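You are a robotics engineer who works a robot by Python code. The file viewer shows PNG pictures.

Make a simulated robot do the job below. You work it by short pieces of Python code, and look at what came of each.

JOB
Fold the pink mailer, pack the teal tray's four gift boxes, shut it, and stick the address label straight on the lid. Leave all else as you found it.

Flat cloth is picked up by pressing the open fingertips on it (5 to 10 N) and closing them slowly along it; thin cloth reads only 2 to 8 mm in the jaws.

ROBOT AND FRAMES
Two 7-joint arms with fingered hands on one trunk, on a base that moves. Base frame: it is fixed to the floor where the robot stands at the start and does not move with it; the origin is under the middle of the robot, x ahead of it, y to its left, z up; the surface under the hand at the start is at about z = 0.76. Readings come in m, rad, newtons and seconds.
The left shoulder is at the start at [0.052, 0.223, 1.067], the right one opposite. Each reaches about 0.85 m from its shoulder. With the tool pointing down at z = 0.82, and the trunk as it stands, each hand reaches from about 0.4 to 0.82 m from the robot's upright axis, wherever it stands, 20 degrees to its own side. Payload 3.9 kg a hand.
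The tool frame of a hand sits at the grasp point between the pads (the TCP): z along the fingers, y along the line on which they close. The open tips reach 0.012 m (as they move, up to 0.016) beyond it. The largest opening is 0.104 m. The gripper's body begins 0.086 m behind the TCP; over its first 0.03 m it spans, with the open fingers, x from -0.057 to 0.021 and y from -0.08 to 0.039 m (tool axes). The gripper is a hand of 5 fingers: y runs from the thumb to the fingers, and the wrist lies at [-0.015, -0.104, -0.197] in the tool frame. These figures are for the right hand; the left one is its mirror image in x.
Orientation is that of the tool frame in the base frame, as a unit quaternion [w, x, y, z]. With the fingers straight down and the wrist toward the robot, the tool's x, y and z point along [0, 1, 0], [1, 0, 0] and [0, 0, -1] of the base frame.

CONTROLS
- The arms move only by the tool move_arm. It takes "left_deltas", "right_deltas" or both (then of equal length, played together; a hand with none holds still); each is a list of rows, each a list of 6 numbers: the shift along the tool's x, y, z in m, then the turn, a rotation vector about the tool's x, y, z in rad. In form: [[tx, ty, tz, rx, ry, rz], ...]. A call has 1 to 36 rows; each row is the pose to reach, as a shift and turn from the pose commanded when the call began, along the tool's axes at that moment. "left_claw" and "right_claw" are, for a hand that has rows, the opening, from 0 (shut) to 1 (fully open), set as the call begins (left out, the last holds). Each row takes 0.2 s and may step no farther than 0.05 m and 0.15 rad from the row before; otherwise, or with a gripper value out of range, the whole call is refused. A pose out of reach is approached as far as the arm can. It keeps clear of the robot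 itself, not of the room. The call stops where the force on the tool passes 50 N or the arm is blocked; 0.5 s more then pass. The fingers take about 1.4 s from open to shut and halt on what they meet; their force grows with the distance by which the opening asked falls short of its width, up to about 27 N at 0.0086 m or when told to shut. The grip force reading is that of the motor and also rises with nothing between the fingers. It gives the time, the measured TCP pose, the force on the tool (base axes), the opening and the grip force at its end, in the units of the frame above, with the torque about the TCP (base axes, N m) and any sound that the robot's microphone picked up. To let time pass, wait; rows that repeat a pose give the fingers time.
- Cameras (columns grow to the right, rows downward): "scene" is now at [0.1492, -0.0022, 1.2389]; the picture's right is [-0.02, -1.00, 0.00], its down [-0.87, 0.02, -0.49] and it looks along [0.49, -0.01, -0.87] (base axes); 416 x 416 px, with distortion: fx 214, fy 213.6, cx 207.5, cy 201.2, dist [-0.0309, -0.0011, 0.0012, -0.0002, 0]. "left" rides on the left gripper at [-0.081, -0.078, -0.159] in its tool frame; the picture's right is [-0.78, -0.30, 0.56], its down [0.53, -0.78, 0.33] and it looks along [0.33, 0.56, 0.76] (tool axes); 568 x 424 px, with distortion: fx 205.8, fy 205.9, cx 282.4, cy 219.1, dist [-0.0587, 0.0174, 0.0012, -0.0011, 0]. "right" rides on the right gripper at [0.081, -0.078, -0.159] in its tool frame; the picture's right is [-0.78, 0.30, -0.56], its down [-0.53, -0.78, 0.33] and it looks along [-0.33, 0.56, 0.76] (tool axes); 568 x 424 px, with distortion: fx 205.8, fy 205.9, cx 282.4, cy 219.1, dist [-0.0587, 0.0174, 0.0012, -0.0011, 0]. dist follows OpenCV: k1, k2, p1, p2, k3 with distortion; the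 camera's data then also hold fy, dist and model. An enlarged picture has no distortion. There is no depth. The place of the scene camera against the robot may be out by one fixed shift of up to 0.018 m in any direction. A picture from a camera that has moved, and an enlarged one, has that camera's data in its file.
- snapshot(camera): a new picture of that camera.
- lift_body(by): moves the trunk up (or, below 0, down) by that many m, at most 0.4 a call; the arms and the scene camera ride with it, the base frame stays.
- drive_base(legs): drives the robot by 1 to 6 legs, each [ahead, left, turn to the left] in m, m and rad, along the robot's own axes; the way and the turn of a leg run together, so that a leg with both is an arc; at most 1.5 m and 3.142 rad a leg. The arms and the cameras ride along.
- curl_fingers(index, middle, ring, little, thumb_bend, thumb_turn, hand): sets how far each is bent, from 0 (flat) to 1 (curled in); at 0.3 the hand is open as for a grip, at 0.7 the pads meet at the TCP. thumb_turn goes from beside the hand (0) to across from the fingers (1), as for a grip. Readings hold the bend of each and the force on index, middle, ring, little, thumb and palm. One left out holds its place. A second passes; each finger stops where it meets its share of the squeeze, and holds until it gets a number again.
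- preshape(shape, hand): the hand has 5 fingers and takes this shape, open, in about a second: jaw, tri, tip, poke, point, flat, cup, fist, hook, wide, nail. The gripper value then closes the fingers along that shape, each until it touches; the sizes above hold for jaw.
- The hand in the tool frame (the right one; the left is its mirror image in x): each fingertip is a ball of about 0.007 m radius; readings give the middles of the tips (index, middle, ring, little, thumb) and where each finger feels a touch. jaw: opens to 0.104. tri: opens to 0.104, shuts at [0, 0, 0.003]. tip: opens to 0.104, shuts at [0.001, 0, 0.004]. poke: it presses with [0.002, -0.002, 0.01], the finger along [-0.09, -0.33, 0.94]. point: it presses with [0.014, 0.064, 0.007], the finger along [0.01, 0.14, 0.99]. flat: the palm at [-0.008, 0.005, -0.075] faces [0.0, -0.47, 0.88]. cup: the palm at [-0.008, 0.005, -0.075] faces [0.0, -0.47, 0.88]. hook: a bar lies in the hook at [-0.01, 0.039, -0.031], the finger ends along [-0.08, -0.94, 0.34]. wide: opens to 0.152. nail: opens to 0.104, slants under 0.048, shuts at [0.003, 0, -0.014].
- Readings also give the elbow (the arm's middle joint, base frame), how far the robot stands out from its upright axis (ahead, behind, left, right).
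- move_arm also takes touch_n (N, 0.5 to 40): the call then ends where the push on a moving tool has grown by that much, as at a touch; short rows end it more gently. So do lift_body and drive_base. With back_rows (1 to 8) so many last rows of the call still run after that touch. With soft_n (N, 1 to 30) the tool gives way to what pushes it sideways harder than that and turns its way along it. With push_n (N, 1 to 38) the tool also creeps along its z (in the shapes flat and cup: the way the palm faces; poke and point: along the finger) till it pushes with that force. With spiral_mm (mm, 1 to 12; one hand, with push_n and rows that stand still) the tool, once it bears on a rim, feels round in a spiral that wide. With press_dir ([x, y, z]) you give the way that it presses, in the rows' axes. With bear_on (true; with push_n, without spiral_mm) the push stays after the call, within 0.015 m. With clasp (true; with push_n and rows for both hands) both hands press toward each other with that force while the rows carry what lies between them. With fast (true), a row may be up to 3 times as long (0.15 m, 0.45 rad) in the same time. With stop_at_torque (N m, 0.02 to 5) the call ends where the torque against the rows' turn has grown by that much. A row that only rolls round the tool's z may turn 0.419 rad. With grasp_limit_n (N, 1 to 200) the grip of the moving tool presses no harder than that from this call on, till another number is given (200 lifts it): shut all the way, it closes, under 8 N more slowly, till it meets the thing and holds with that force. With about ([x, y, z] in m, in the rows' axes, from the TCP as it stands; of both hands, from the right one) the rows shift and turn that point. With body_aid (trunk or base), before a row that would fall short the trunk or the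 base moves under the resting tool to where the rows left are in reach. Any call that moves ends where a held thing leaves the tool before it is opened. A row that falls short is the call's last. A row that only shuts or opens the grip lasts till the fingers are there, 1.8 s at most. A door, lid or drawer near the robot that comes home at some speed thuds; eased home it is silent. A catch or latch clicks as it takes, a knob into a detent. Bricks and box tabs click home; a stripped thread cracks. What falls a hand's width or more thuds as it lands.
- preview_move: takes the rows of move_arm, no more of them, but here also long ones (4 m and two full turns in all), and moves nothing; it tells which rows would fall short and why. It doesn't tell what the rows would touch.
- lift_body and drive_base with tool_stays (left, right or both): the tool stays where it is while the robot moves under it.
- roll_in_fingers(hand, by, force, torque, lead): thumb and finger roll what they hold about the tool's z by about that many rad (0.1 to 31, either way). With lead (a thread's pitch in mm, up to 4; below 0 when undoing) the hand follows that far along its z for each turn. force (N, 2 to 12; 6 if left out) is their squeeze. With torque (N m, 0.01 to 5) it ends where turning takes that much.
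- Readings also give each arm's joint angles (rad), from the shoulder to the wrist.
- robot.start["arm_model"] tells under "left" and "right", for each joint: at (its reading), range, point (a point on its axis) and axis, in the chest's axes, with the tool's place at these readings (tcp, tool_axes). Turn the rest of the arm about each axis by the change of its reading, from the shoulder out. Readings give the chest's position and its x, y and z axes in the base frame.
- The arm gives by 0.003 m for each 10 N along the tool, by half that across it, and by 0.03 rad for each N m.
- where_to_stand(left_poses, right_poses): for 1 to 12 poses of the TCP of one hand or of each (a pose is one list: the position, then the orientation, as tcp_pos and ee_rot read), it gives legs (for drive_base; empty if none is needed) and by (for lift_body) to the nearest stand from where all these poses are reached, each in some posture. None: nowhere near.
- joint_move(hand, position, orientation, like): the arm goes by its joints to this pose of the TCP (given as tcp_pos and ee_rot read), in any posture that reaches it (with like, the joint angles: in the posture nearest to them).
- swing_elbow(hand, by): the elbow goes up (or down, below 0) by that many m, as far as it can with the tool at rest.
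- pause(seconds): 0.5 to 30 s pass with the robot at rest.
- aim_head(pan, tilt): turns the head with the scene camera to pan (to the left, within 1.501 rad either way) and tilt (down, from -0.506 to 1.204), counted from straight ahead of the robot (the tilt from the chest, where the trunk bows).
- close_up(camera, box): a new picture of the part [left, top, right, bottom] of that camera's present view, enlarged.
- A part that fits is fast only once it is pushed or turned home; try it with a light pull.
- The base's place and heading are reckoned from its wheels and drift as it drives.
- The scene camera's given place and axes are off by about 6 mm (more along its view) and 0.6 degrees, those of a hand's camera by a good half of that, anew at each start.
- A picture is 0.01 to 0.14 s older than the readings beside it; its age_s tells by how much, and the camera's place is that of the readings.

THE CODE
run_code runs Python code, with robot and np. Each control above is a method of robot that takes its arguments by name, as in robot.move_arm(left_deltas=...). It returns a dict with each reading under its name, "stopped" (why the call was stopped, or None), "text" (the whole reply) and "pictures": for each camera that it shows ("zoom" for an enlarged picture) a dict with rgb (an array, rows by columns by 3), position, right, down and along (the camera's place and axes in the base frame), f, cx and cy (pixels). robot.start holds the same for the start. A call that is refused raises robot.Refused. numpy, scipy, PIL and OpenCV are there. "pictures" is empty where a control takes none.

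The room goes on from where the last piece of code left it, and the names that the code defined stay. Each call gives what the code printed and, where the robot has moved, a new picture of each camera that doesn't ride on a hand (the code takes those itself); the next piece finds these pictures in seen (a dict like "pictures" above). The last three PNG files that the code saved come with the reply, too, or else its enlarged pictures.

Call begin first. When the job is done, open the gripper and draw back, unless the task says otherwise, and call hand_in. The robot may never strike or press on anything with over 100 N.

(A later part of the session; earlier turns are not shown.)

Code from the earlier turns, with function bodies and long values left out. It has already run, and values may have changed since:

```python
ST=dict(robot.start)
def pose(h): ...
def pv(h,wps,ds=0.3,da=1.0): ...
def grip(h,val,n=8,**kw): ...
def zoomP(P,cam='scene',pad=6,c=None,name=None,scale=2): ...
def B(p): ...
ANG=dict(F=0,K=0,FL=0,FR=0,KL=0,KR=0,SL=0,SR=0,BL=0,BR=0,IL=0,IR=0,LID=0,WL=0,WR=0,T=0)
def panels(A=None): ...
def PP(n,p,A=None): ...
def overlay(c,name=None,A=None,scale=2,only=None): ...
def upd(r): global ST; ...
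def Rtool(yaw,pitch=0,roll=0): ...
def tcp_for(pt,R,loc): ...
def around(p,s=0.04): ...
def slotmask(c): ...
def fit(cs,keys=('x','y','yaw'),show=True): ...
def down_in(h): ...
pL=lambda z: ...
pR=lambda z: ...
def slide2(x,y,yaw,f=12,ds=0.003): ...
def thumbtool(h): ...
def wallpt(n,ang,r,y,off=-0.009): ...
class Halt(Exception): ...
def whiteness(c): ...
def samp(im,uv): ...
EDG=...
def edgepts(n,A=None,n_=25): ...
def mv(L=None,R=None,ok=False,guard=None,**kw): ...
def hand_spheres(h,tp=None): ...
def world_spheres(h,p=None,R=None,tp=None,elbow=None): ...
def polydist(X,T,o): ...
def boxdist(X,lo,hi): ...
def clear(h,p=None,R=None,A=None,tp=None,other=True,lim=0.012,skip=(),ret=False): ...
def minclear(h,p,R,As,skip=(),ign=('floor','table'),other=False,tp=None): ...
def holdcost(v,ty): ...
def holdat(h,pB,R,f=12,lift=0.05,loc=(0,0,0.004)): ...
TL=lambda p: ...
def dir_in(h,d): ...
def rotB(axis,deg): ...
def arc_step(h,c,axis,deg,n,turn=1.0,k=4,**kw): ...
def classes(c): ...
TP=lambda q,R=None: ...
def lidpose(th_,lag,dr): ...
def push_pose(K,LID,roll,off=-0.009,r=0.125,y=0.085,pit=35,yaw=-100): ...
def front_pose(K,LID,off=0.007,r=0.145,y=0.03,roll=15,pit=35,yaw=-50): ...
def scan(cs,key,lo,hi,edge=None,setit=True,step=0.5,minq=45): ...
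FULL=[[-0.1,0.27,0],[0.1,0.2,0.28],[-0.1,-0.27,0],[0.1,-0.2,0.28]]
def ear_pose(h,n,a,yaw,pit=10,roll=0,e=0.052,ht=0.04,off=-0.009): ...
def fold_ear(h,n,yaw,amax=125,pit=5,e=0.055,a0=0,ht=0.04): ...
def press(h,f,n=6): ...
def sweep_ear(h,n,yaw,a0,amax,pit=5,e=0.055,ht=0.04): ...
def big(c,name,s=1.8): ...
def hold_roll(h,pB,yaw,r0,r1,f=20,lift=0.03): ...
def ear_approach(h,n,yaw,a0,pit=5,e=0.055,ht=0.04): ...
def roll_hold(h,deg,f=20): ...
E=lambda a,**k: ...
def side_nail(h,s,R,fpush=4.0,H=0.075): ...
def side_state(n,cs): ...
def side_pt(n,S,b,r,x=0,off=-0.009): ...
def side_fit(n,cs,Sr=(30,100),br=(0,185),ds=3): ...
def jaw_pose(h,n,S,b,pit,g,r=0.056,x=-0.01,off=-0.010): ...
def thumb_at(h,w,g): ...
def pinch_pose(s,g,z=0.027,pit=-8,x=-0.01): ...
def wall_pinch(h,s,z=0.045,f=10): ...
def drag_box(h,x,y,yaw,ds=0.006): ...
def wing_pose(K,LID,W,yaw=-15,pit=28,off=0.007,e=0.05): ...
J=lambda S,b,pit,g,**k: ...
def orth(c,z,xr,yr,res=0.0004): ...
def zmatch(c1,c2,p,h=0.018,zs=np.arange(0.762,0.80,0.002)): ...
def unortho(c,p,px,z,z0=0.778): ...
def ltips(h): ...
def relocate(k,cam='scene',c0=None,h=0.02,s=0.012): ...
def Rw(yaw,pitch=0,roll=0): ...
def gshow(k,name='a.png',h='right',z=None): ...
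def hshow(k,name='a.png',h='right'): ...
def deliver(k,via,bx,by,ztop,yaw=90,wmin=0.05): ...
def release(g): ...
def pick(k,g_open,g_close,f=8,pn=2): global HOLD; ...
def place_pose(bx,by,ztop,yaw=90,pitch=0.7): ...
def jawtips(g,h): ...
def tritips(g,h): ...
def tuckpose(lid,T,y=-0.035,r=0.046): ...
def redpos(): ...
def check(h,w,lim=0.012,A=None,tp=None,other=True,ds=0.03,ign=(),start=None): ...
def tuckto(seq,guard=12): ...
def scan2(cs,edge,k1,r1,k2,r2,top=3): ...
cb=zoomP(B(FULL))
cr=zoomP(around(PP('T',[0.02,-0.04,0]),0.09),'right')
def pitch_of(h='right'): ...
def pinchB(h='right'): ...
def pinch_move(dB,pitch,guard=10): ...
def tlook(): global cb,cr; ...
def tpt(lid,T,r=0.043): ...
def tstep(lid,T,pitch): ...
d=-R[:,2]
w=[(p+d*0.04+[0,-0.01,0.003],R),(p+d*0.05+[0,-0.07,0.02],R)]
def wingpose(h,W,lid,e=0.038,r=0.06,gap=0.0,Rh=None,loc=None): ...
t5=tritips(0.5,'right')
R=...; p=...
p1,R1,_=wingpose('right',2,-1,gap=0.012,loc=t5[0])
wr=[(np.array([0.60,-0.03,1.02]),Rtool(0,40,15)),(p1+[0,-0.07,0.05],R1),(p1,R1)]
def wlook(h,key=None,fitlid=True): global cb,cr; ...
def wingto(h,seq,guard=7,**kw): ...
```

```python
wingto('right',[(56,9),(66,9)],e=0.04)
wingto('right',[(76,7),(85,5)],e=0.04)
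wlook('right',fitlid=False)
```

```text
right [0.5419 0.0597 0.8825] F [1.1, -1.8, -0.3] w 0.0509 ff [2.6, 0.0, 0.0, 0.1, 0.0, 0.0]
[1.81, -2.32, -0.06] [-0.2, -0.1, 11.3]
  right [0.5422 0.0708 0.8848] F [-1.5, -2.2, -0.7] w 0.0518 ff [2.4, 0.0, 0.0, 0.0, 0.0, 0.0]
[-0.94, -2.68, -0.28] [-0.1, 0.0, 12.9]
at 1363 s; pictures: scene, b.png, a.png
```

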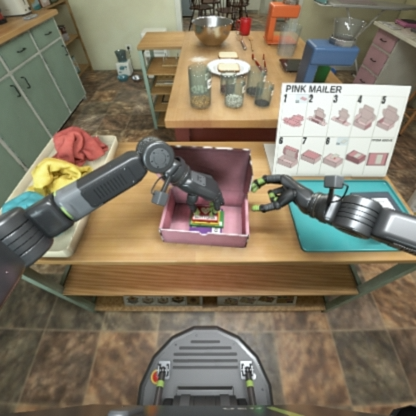

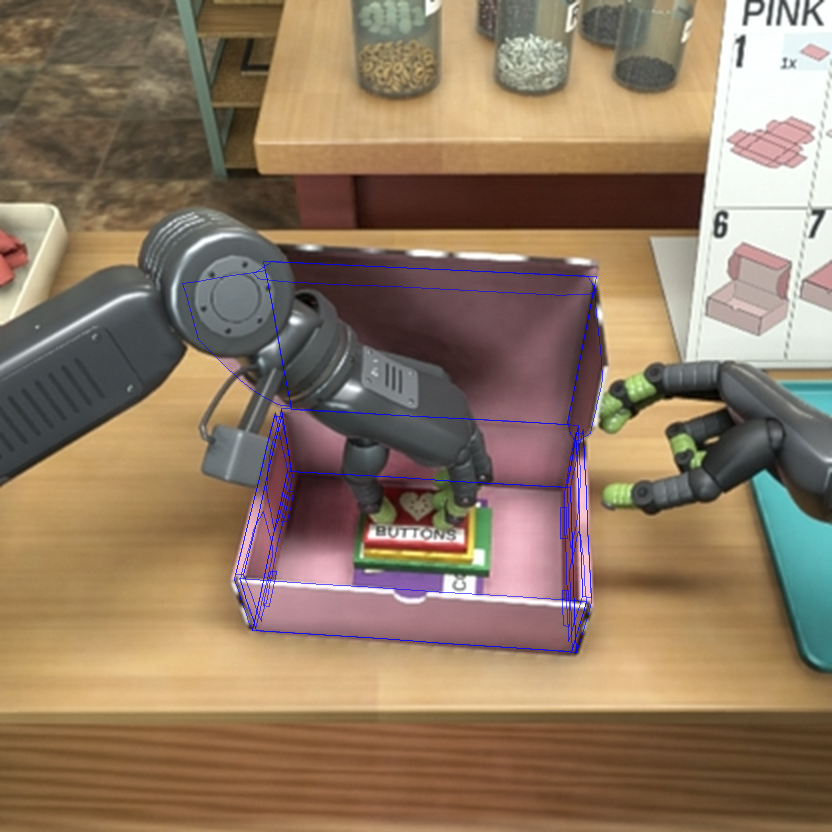

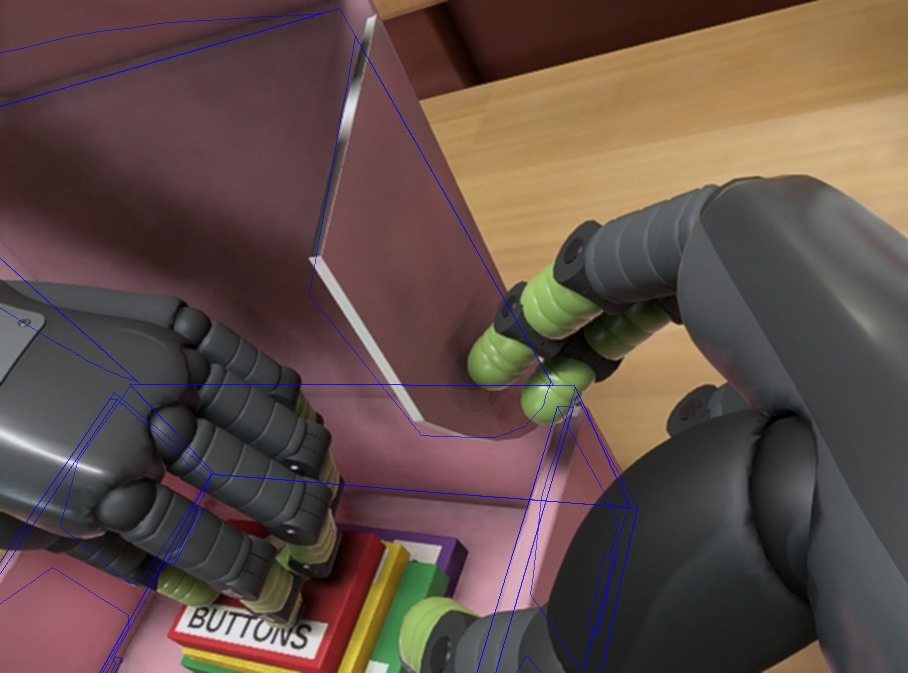

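```python
wingto('right',[(70,3),(55,2),(45,1)],e=0.04)
p,R=pose('right'); mv(R=[(p+[0.005,-0.06,0.02],R)],ds=0.008)
p,R=pose('left'); mv(L=[(p+[0,0,0.008],R)],ds=0.003)
p,R=pose('left'); mv(L=[(p+[-0.03,0,0.03],R),(p+[-0.045,0.0,0.07],R),(p+[-0.06,0.12,0.10],R)],ds=0.008,guard=4)
ANG.update(LID=0,WR=50)
cb=zoomP(B(FULL)); cr=zoomP(around(PP('LID',[0.08,-0.09,0.02]),0.1),'right'); cl=zoomP(around(PP('LID',[0.08,0.03,0.02]),0.12),'left')
s_,a,b=scan2([cb,cl],'T','LID',np.arange(-10,15,0.5),'T',np.arange(35,70,1.0),3); ANG.update(LID=a,T=b)
scan([cb,cr],'WR',30,80); fit([cb]); overlay(cb,'b.png'); overlay(cr,'a.png',scale=1.6); overlay(cl,'c.png',scale=1.6)
```

```text
right [0.5608 0.0511 0.8894] F [-0.2, -0.8, -0.3] w 0.0515 ff [0.0, 0.0, 0.1, 0.0, 0.1, 0.0]
[0.05, 0.22, -0.1] [-0.5, 1.0, 12.4]
  right [ 0.5654 -0.0085  0.9084] F [-0.1, -1.2, 0.7] w 0.0515 ff [0.0, 0.1, 0.1, 0.0, 0.0, 0.0]
  left [0.5419 0.2056 0.8212] F [0.2, 0.3, 0.0] w 0.0247 ff [0.0, 0.0, 0.1, 0.0, 0.0, 0.0]
  left [0.4816 0.3251 0.9211] F [-0.3, -0.1, 0.0] w 0.0274 ff [0.0, 0.0, 0.0, 0.0, 0.0, 0.1]
[(324.8, 4.5, 47.0), (323.9, 5.0, 46.0), (322.6, 5.5, 45.0)]
WR [(54.2, 23), (53.0, 29)]
fit {'x': 0.5439, 'y': 0.1983, 'yaw': -4.4588} cost 579
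at 1380 s; pictures: scene, b.png, a.png, c.png
```

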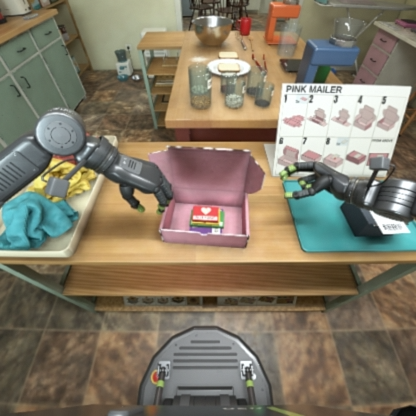

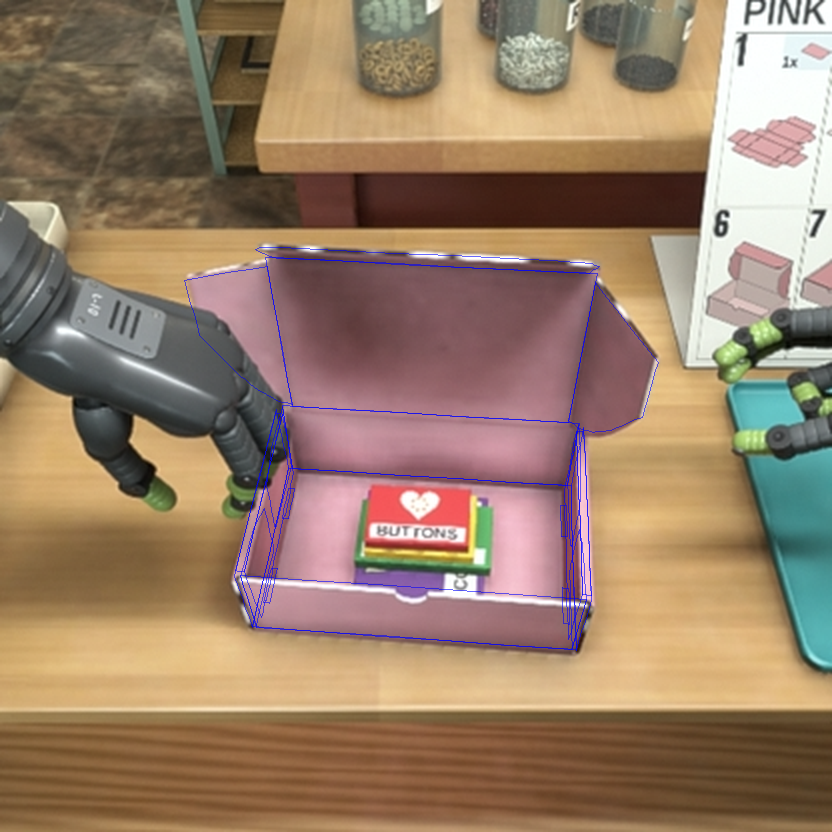

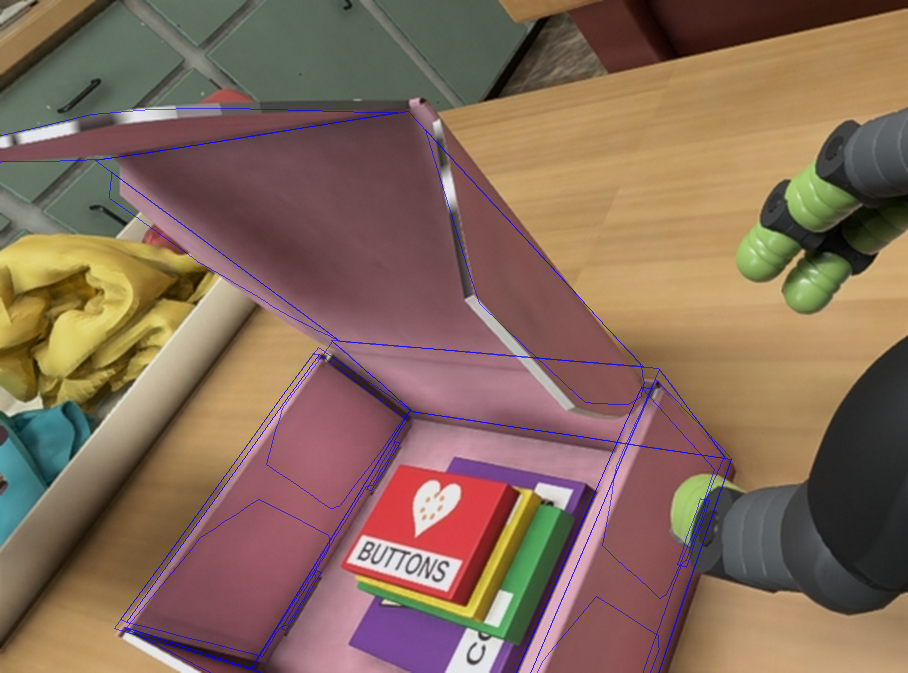

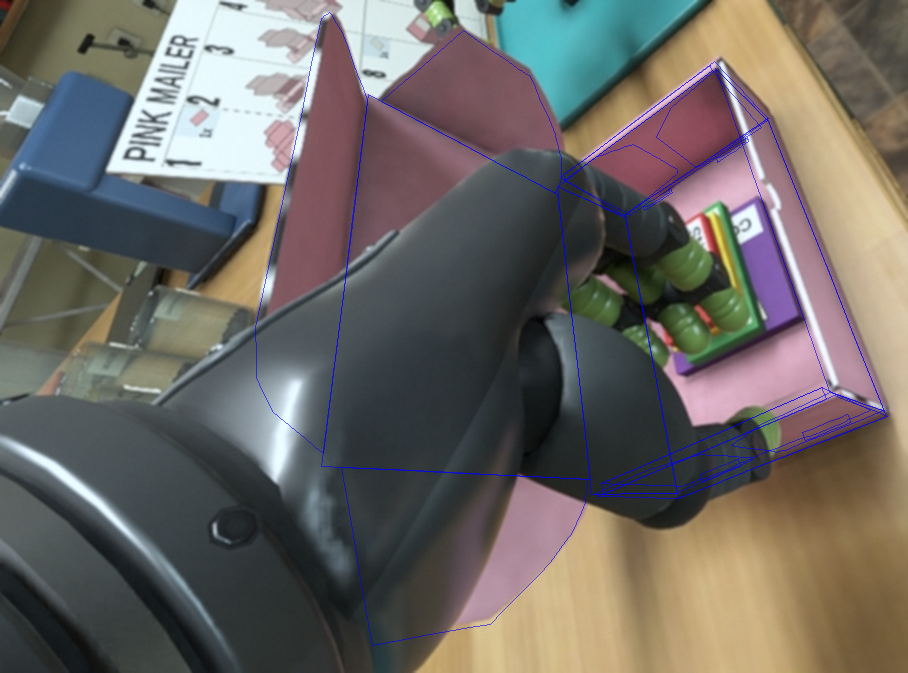

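```python
ANG.update(WR=53,WL=-4)
p,R=pose('left'); mv(L=[(p+[0,0.10,0.04],Rtool(-50))],ds=0.02,da=0.08)
upd(robot.preshape(shape='tri',hand='left')); upd(robot.pause(seconds=0.6)); grip('left',0.5,4)
RA=Rtool(80,0); pA=tcp_for(B([-0.003,0.002,0.044+0.009]).reshape(3),RA,np.array([0,0,0.004])); tA=tritips(0.25,'right')
wr=[(np.array([0.52,-0.03,0.93]),Rtool(30,0,30)),(pA+[-0.06,-0.11,0.085],RA),(pA+[-0.045,0,0.07],RA),(pA+[-0.03,0,0.03],RA),(pA+[0,0,0.012],RA)]
check('right',wr,lim=0.02,tp=tA); pv('right',wr)
p1,R1,_=wingpose('left',-4,4.5,gap=0.012)
wl=[(np.array([0.55,0.47,0.96]),Rtool(-20,0,-35)),(p1+[0,0.06,0.05],R1),(p1,R1)]
check('left',wl,lim=0.03); pv('left',wl+[wingpose('left',90,5)[:2]])
```

```text
left [0.4818 0.4257 0.9611] F [-0.9, -0.2, 0.2] w 0.0274 ff [0.0, 0.1, 0.0, 0.1, 0.0, 0.1]
right reach 0.366-0.454 {'WR': (14, 'f1', [0.503, 0.022, 0.919]), 'T': (-9, 'wrist', [0.541, 0.2, 0.831])}
right every row is in reach
left reach 0.364-0.478 {'WL': (9, 'tip1', [0.627, 0.362, 0.902])}
left every row is in reach
at 1386 s; pictures: scene
```

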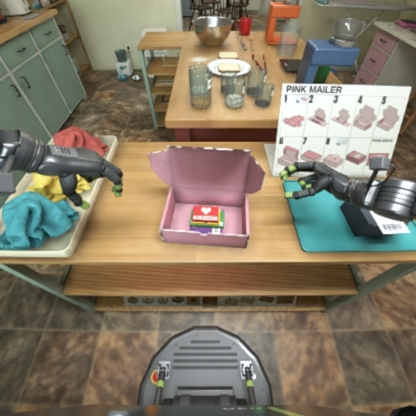

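```python
RA=Rtool(80,0,-5); pA=tcp_for(B([-0.001,0.002,0.044+0.009]).reshape(3),RA,np.array([0,0,0.004]))
wr=[(np.array([0.51,-0.03,0.93]),Rtool(30,0,30)),(pA+[-0.06,-0.11,0.085],RA),(pA+[-0.04,0,0.07],RA),(pA+[-0.025,0,0.03],RA),(pA+[0,0,0.012],RA)]
check('right',wr,lim=0.02,tp=tA)
mv(R=wr[:3],ds=0.015,da=0.08,right_claw=0.25); mv(R=wr[3:],ds=0.006,guard=3,hold=1)
mv(R=[(pA+[0,0,-0.006],RA)],ds=0.003,touch_n=1.5)
press('right',11)
mv(L=wl[:2],ds=0.015,da=0.07)
p1,R1,_=wingpose('left',-4,3,gap=0.014)
mv(L=[(p1,R1)],ds=0.006,guard=3,hold=1)
wlook('left',fitlid=False)
```

```text
right reach 0.351-0.441 {'T': (4, 'wrist', [0.543, 0.2, 0.831])}
  right [0.5032 0.197  0.8884] F [-0.5, -0.5, 0.1] w 0.0257 ff [0.1, 0.0, 0.0, 0.0, 0.1, 0.1]
  right [0.5428 0.2018 0.8327] F [-0.1, -0.5, -0.8] w 0.0257 ff [0.0, 0.1, 0.0, 0.0, 0.0, 0.1]
stopped in row 6 (right hand): the force on the tool changed by as much as was asked; the commanded pose now lies on the row's line, as far along as the tool got
  right [0.5421 0.2008 0.8194] F [0.4, 0.3, 0.0] w 0.0264 ff [0.6, 0.0, 0.0, 0.0, 0.1, 0.0]
  right [0.5436 0.2024 0.8192] F [-1.1, -0.2, 10.3] w 0.0264 ff [8.7, 0.0, 0.0, 0.1, 1.5, 0.0]
  left [0.6266 0.4014 0.9371] F [0.0, 0.8, 0.0] w 0.0519 ff [0.0, 0.0, 0.1, 0.1, 0.0, 0.0]
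  left [0.6324 0.3402 0.8837] F [-0.8, -0.4, 0.2] w 0.0519 ff [0.0, 0.1, 0.0, 0.1, 0.0, 0.0]
at 1409 s; pictures: scene, b.png, a.png
```

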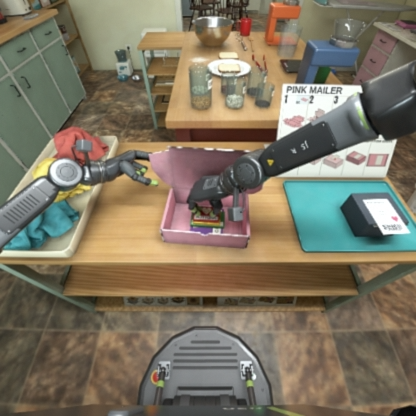

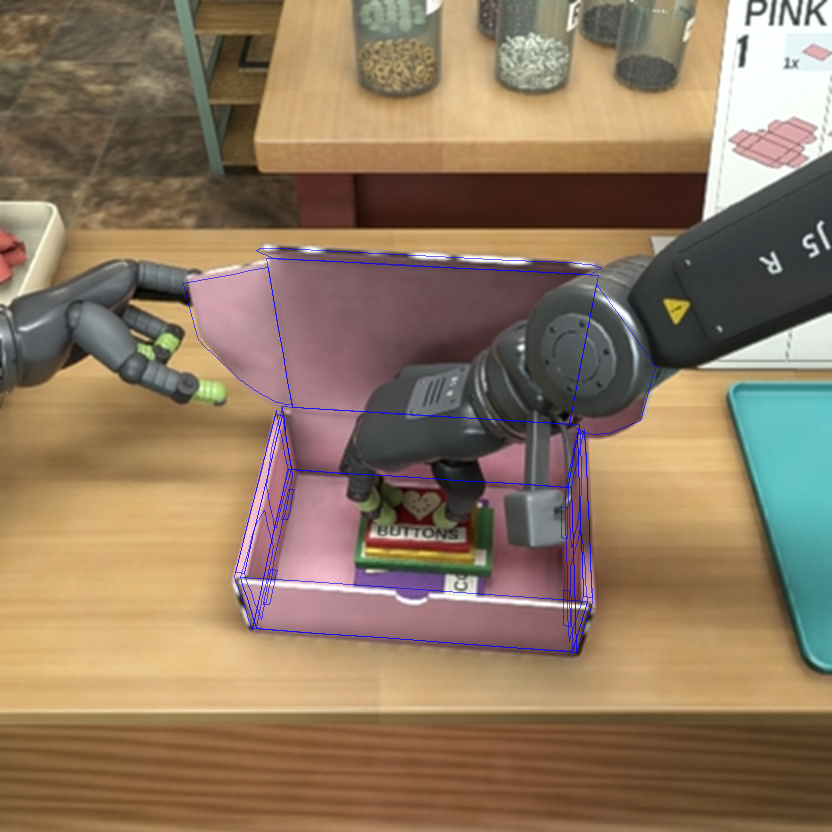

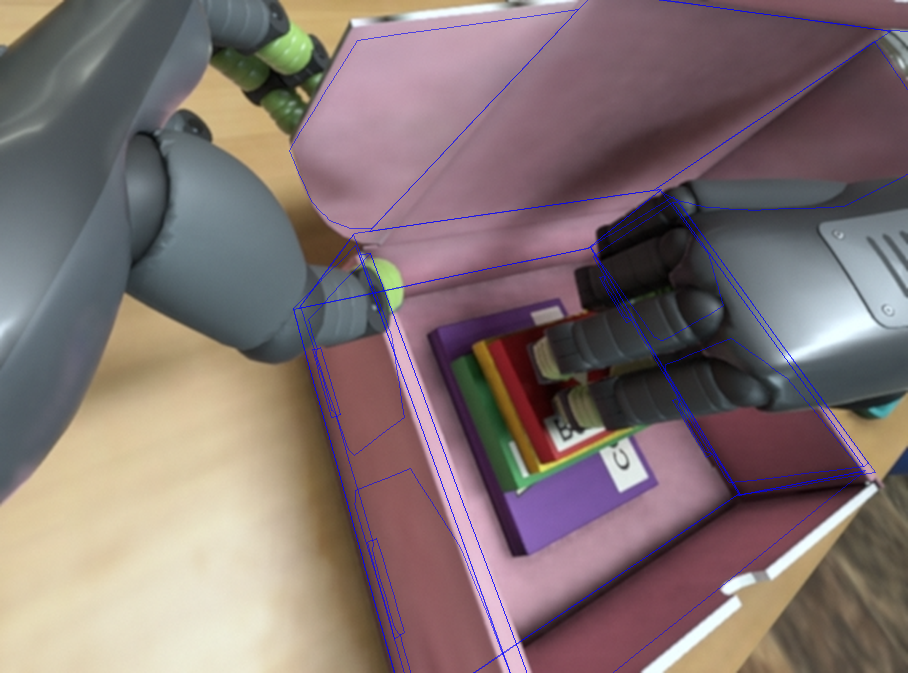

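```python
wingto('left',[(8,5),(24,8)],e=0.04)
wingto('left',[(38,11),(50,12)],e=0.04)
wingto('left',[(58,12),(66,12)],e=0.04)
wlook('left',fitlid=False)
```

```text
left [0.5913 0.3494 0.8867] F [1.5, -0.5, 0.0] w 0.0523 ff [1.0, 0.0, 0.0, 0.0, 0.0, 0.0]
[1.21, -0.03, 0.23] [-0.6, 1.2, 11.7]
  left [0.571  0.3425 0.8836] F [2.0, 0.4, 1.2] w 0.0517 ff [2.4, 0.0, 0.0, 0.0, 0.0, 0.0]
[2.67, 0.64, 1.25] [-0.4, -0.9, 11.4]
  left [0.5627 0.3371 0.8809] F [1.9, 2.4, 0.9] w 0.0518 ff [3.0, 0.1, 0.1, 0.0, 0.0, 0.1]
[1.88, 2.36, 1.18] [0.8, 0.5, 12.0]
at 1417 s; pictures: scene, b.png, a.png
```

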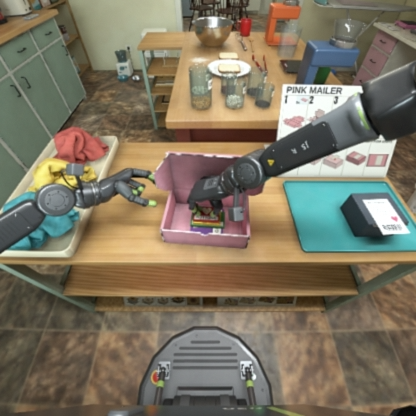

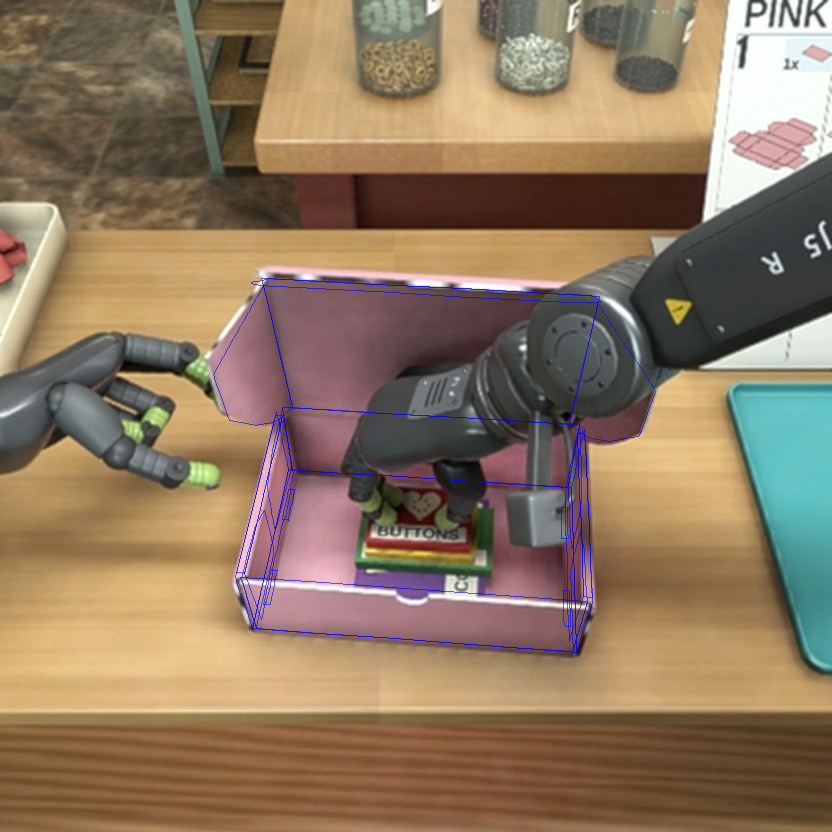

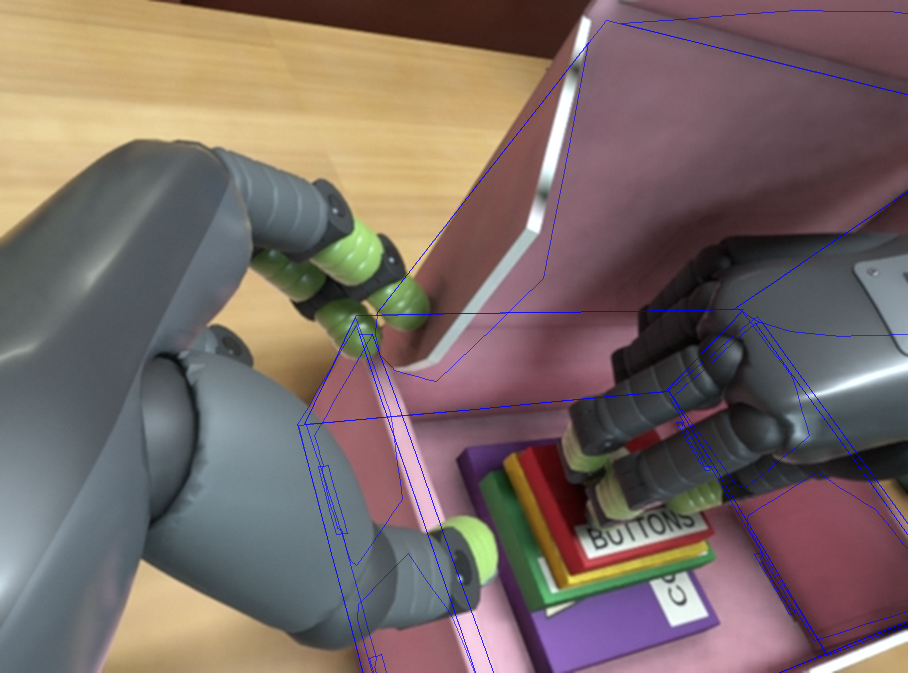

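```python
wingto('left',[(76,9),(87,7)],e=0.04)
wlook('left',fitlid=False)
wingto('left',[(70,5),(55,4),(42,3)],e=0.04)
p,R=pose('left'); mv(L=[(p+[0.005,0.04,0.02],R)],ds=0.008)
p,R=pose('right'); mv(R=[(p+[0,0,0.008],R)],ds=0.003)
p,R=pose('right'); mv(R=[(p+[-0.03,0,0.03],R),(p+[-0.045,0.0,0.07],R),(p+[-0.07,-0.13,0.10],R)],ds=0.008,guard=4)
ANG.update(LID=5,WL=52)
cb=zoomP(B(FULL)); overlay(cb,'c.png')
```

```text
left [0.5566 0.3223 0.8874] F [0.0, 1.5, -1.0] w 0.0521 ff [2.5, 0.0, 0.0, 0.0, 0.1, 0.0]
[0.75, 2.53, -0.56] [-0.2, 0.2, 11.3]
  left [0.5859 0.3434 0.8858] F [-0.2, -0.3, -0.4] w 0.0522 ff [0.0, 0.0, 0.1, 0.0, 0.0, 0.1]
[0.13, -0.48, 0.16] [-0.5, -0.7, 11.8]
  left [0.59   0.3824 0.9044] F [-0.1, -0.5, -0.2] w 0.0524 ff [0.1, 0.0, 0.1, 0.1, 0.0, 0.0]
  right [0.5434 0.2003 0.8214] F [0.4, -0.5, 0.5] w 0.0253 ff [0.0, 0.0, 0.0, 0.0, 0.0, 0.0]
  right [0.4736 0.0712 0.9224] F [-0.1, 0.0, 0.0] w 0.0252 ff [0.1, 0.1, 0.1, 0.0, 0.1, 0.1]
at 1435 s; pictures: scene, b.png, a.png, c.png
```

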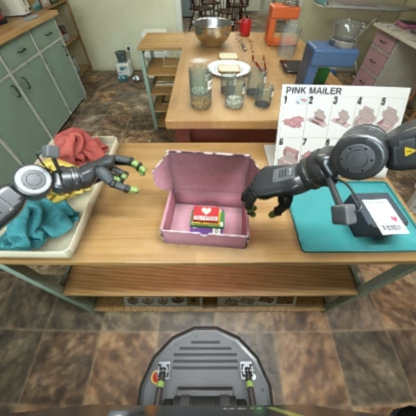

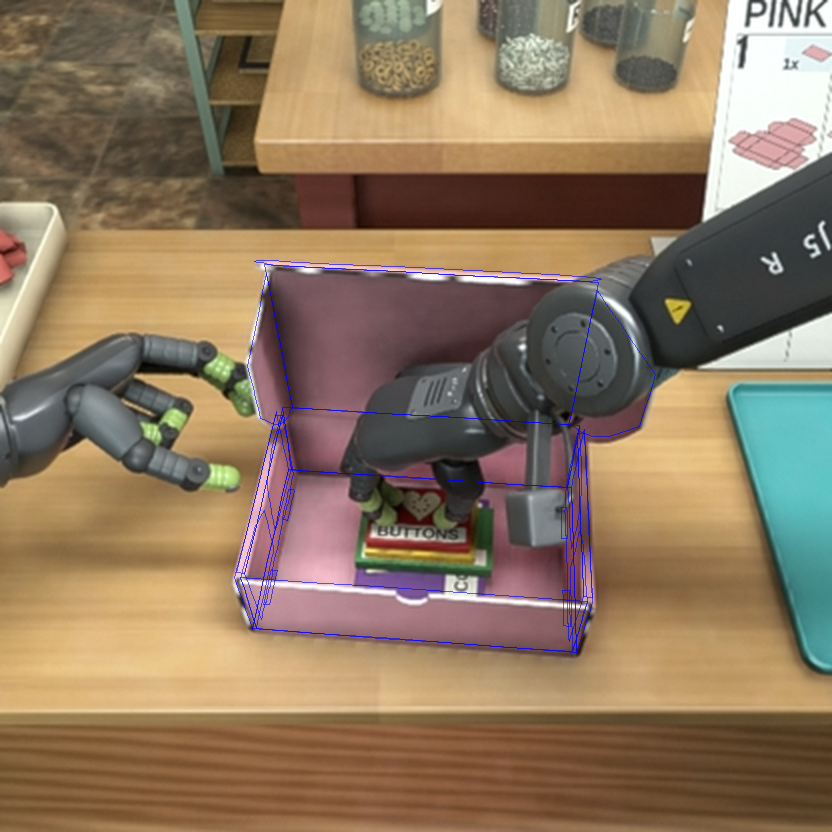

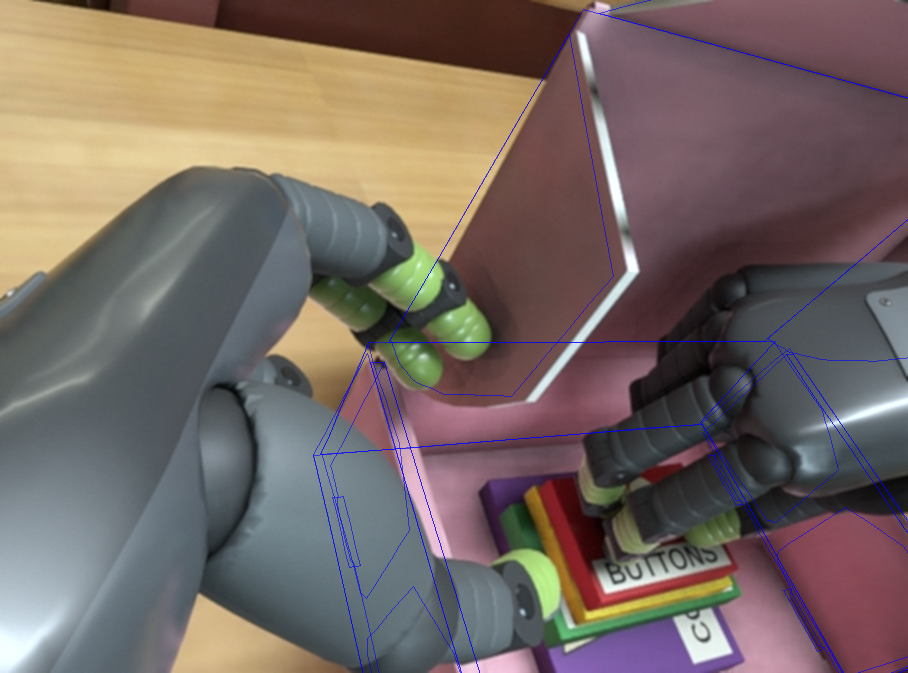

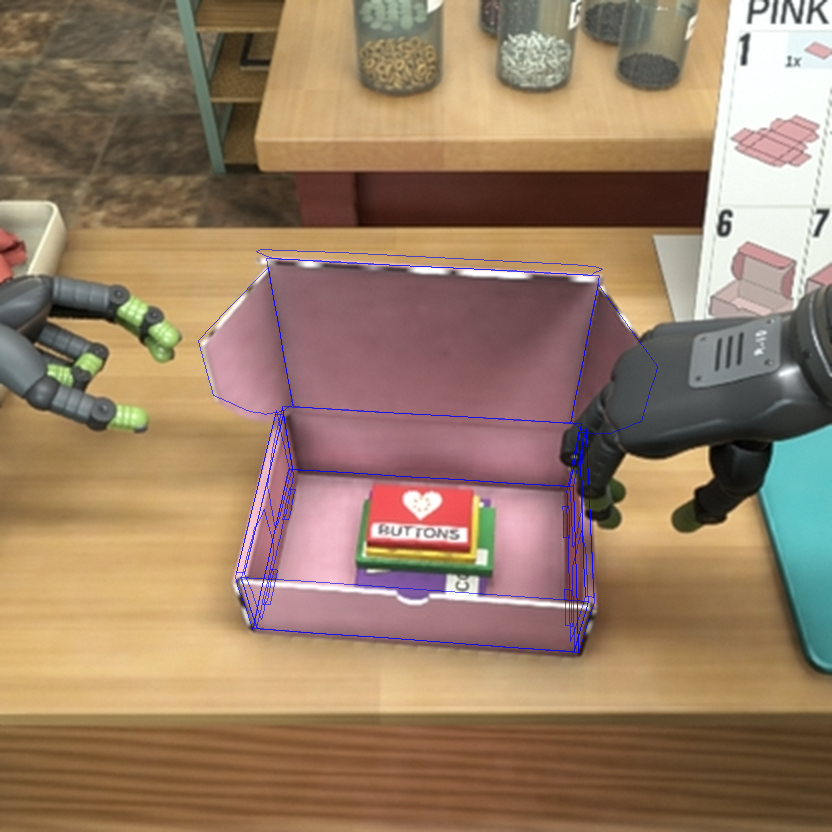

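```python
def lidgrip(h,W,lid,K=None,g=0.5,e=0.044,r=0.10,tilt=25,lead=22,gap=0.0):
    """thumb ball on the wing's outer face; hand fixed in the lid's frame"""
    s=1 if h=='left' else -1; n='WL' if s>0 else 'WR'; A={n:W,'LID':lid}
    if K is not None: A['K']=K
    M=panels(A)['LID'][0]; er,ey,en=M[:3,0],M[:3,1],M[:3,2]; inw=-s*ey
    c,sn=np.cos(np.radians(lead)),np.sin(np.radians(lead)); inw2=inw*np.cos(np.radians(tilt))-er*np.sin(np.radians(tilt))
    ty=-en*c+inw2*sn; tz=en*sn+inw2*c; R=np.c_[np.cross(ty,tz),ty,tz]
    tp=tritips(g,h)
    return tcp_for(PP(n,[e,-s*r,-0.0095-gap],A),R,tp[4]),R,A,tp
def inlid(P,A=None):
    M=panels(A)['LID'][0]; return (np.array(P)-M[:3,3])@M[:3,:3]
ANG.update(LID=4,T=52,WL=51,WR=53)
for h in ('right','left'):
    ws=[]
    for W,lid,K,g,gap in ((52,4,84.4,0.52,0.015),(52,4,84.4,0.52,0),(75,4,84.4,0.52,0),(95,4,84.4,0.52,0),(95,4,84.4,0.42,0),(95,20,90,0.42,0),(95,40,90,0.42,0),(95,55,90,0.42,0)):
        p,R,A,tp=lidgrip(h,W,lid,K,g,gap=gap,lead=26); A.update(WL=W,WR=W); ws.append((p,R))
        print(W,lid,np.round(inlid(p+tp[[0,1,4]]@R.T,A),3).tolist(),end=' '); clear(h,p,R,A,tp=tp,lim=0.02,other=False)
    pv(h,ws)
```

```text
52 4 [[0.094, -0.119, -0.042], [0.078, -0.127, -0.042], [0.1, -0.151, 0.02]] right reach 0.538 [(15, 'WR', 'tip4')]
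52 4 [[0.094, -0.108, -0.033], [0.078, -0.115, -0.033], [0.1, -0.14, 0.029]] right reach 0.527 [(0, 'WR', 'tip4')]
75 4 [[0.094, -0.094, -0.021], [0.078, -0.101, -0.021], [0.1, -0.126, 0.04]] right reach 0.514 [(0, 'WR', 'tip4'), (12, 'LID', 'tip1')]
95 4 [[0.094, -0.079, -0.017], [0.078, -0.086, -0.017], [0.1, -0.111, 0.045]] right reach 0.507 [(0, 'WR', 'tip4'), (8, 'LID', 'tip1')]
95 4 [[0.096, -0.083, -0.007], [0.08, -0.09, -0.007], [0.1, -0.111, 0.045]] right reach 0.503 [(-2, 'LID', 'tip1'), (0, 'WR', 'tip4')]
95 20 [[0.096, -0.083, -0.007], [0.08, -0.09, -0.007], [0.1, -0.111, 0.045]] right reach 0.442 [(-2, 'LID', 'tip1'), (0, 'WR', 'tip4')]
95 40 [[0.096, -0.083, -0.007], [0.08, -0.09, -0.007], [0.1, -0.111, 0.045]] right reach 0.413 [(-2, 'LID', 'tip0'), (1, 'WR', 'tip4')]
95 55 [[0.096, -0.083, -0.007], [0.08, -0.09, -0.007], [0.1, -0.111, 0.045]] right reach 0.410 [(-2, 'LID', 'tip1'), (0, 'WR', 'tip4'), (9, 'BR', 'th'), (11, 'SR', 'th'), (12, 'IR', 'tip4'), (17, 'FR', 'th')]
right every row is in reach
52 4 [[0.094, 0.119, -0.042], [0.078, 0.127, -0.042], [0.1, 0.151, 0.02]] left reach 0.585 [(15, 'WL', 'tip4')]
52 4 [[0.094, 0.108, -0.033], [0.078, 0.115, -0.033], [0.1, 0.14, 0.029]] left reach 0.573 [(0, 'WL', 'tip4')]
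75 4 [[0.094, 0.094, -0.021], [0.078, 0.101, -0.021], [0.1, 0.126, 0.04]] left reach 0.559 [(1, 'WL', 'tip4'), (12, 'LID', 'tip0')]
95 4 [[0.094, 0.079, -0.017], [0.078, 0.086, -0.017], [0.1, 0.111, 0.045]] left reach 0.551 [(0, 'WL', 'tip4'), (8, 'LID', 'tip0')]
95 4 [[0.096, 0.083, -0.007], [0.08, 0.09, -0.007], [0.1, 0.111, 0.045]] left reach 0.547 [(-2, 'LID', 'tip0'), (0, 'WL', 'tip4')]
95 20 [[0.096, 0.083, -0.007], [0.08, 0.09, -0.007], [0.1, 0.111, 0.045]] left reach 0.487 [(-2, 'LID', 'tip1'), (0, 'WL', 'tip4')]
95 40 [[0.096, 0.083, -0.007], [0.08, 0.09, -0.007], [0.1, 0.111, 0.045]] left reach 0.457 [(-2, 'LID', 'tip0'), (1, 'WL', 'tip4')]
95 55 [[0.096, 0.083, -0.007], [0.08, 0.09, -0.007], [0.1, 0.111, 0.045]] left reach 0.452 [(-2, 'LID', 'tip1'), (1, 'WL', 'tip4'), (9, 'BL', 'th'), (11, 'SL', 'th'), (12, 'IL', 'tip4'), (17, 'FL', 'th')]
left every row is in reach
at 1435 s; pictures: scene
```

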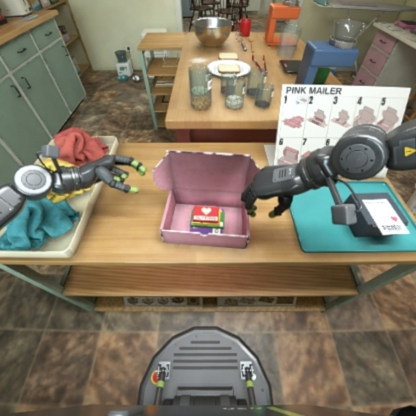

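```python
LG=dict(r=0.104,lead=26)
pre={}
for h in ('right','left'):
    s=1 if h=='left' else -1
    p,R,A,tp=lidgrip(h,52,4,84.4,0.52,gap=0.016,**LG); pre[h]=(p,R,tp)
p,R,tp=pre['right']; wr=[(np.array([0.50,-0.03,0.96]),Rtool(40,0,25)),(p+[-0.01,-0.06,0.03],R),(p,R)]
check('right',wr,tp=tp,lim=0.03); pv('right',wr)
p,R,tp=pre['left']; wl=[(p+[0,0.05,0.02],R),(p,R)]
check('left',wl,tp=tp,lim=0.03); pv('left',wl)
```

```text
right reach 0.349-0.540 {'WR': (17, 'tip4', [0.628, 0.05, 0.93])}
right every row is in reach
left reach 0.482-0.592 {'WL': (16, 'tip4', [0.65, 0.331, 0.93])}
left every row is in reach
at 1435 s; pictures: scene
```

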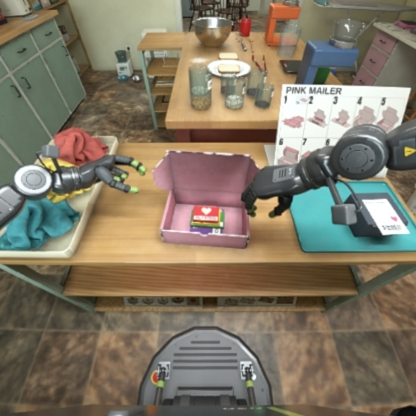

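```python
mv(R=wr[:2],L=wl[:1],ds=0.015,da=0.07,right_claw=0.52,left_claw=0.52)
mv(R=wr[2:],L=wl[1:],ds=0.006,guard=3,hold=1)
def look3(fitkeys=None):
    global cb,cr,cl
    cb=zoomP(B(FULL)); cr=zoomP(around(PP('LID',[0.05,-0.1,0.035]),0.085),'right'); cl=zoomP(around(PP('LID',[0.05,0.1,0.035]),0.085),'left')
    if fitkeys: fit([cb],keys=fitkeys)
    overlay(cb,'b.png'); overlay(cr,'a.png',scale=1.6); overlay(cl,'c.png',scale=1.6)
look3(('x','y','yaw'))
print(ST['left_elbow'],ST['right_elbow'])
```

```text
left [0.6524 0.3815 0.9492] F [0.3, 0.5, 0.2] w 0.0537 ff [0.0, 0.0, 0.0, 0.0, 0.0, 0.0]
  right [ 0.6177 -0.01    0.9589] F [0.0, 0.0, 0.4] w 0.0518 ff [0.0, 0.0, 0.1, 0.1, 0.1, 0.1]
  left [0.6482 0.3309 0.9309] F [-0.6, -0.1, 0.1] w 0.0537 ff [0.1, 0.0, 0.0, 0.0, 0.0, 0.0]
  right [0.6277 0.051  0.9314] F [-0.9, -0.2, -0.1] w 0.0518 ff [0.0, 0.0, 0.0, 0.0, 0.0, 0.0]
fit {'x': 0.5411, 'y': 0.1976, 'yaw': -4.6556} cost 637
[0.3592, 0.5871, 1.0092] [0.3462, -0.2447, 1.1391]
at 1445 s; pictures: scene, b.png, a.png, c.png
```

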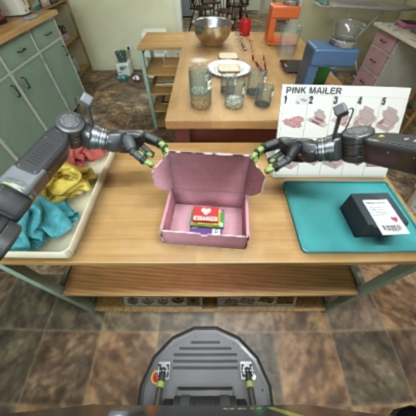

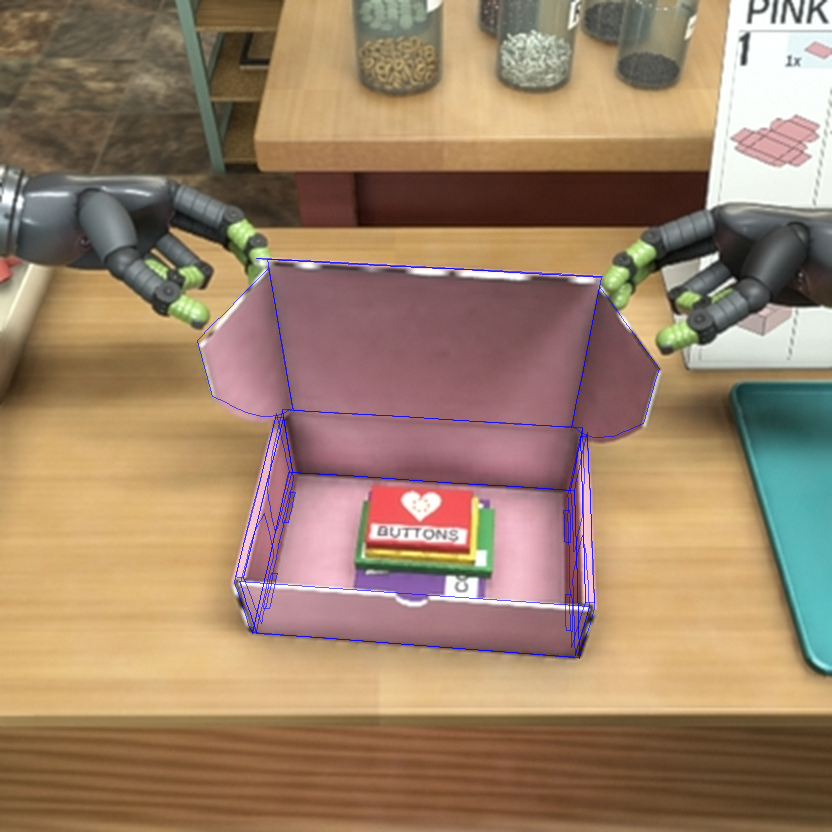

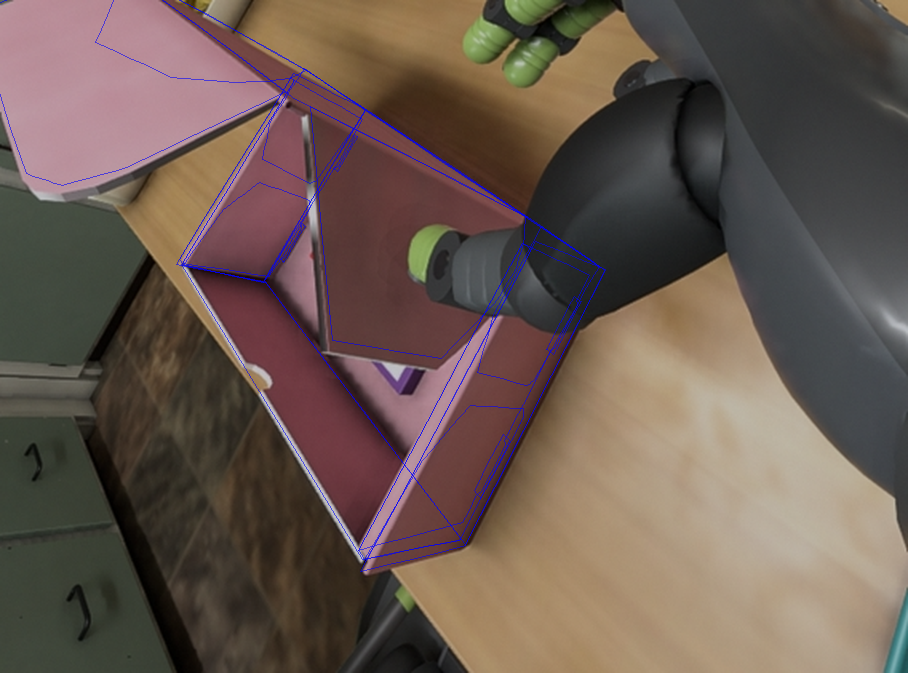

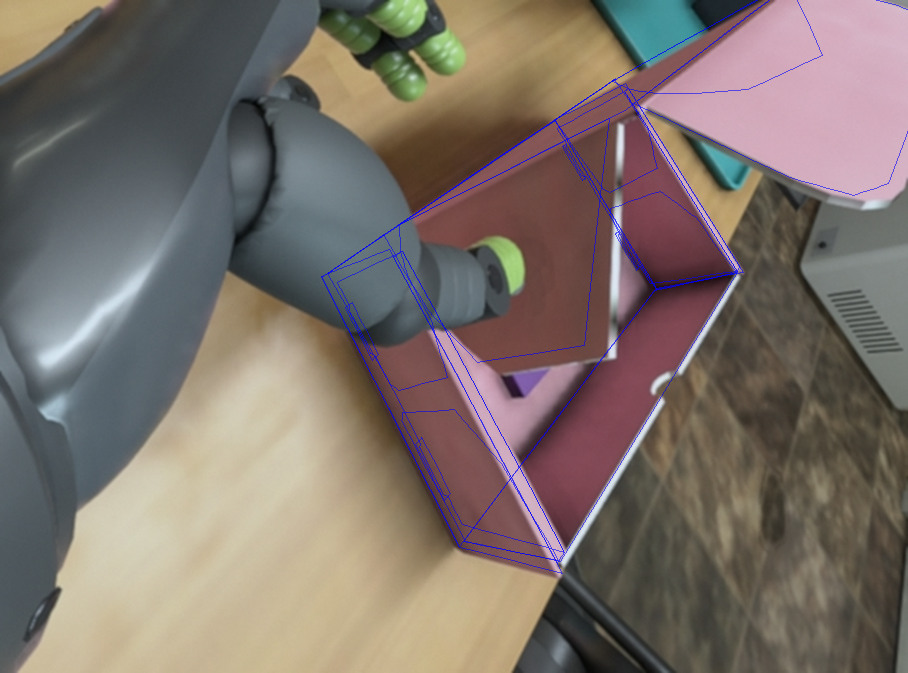

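```python
def both(seq,guard=8,ds=0.003,da=0.03,**kw):
    L=[];R=[]
    for W,lid,K,g in seq:
        L.append(lidgrip('left',W,lid,K,g,**LG)[:2]); R.append(lidgrip('right',W,lid,K,g,**LG)[:2])
    r=mv(L=L,R=R,ds=ds,da=da,hold=3,guard=guard,**kw); print('L',ST['left_mean force'],'R',ST['right_mean force'])
    W,lid,K,g=seq[-1]; ANG.update(WL=W,WR=W,LID=lid,K=K)
both([(55,4.5,84.4,0.52),(65,4.5,84.4,0.52),(75,4.5,84.4,0.52)])
both([(85,4.5,84.4,0.52),(95,4.5,84.4,0.52)])
look3()
```

```text
left [0.6242 0.3066 0.931 ] F [0.4, 1.0, -0.6] w 0.0538 ff [0.0, 0.0, 0.0, 0.0, 1.0, 0.1]
  right [0.6075 0.078  0.9286] F [-0.2, -0.9, 0.0] w 0.054 ff [0.0, 0.0, 0.1, 0.0, 1.3, 0.0]
L [0.49, 1.23, 0.01] R [0.12, -1.38, -0.55]
  left [0.6183 0.291  0.9298] F [0.0, 2.0, -0.1] w 0.0538 ff [0.0, 0.1, 0.0, 0.1, 2.0, 0.1]
  right [0.6006 0.0924 0.9322] F [0.5, -2.1, -0.3] w 0.0541 ff [0.1, 0.0, 0.0, 0.1, 2.0, 0.1]
L [0.41, 1.9, 0.09] R [0.15, -2.15, -0.31]
at 1451 s; pictures: scene, b.png, a.png, c.png
```

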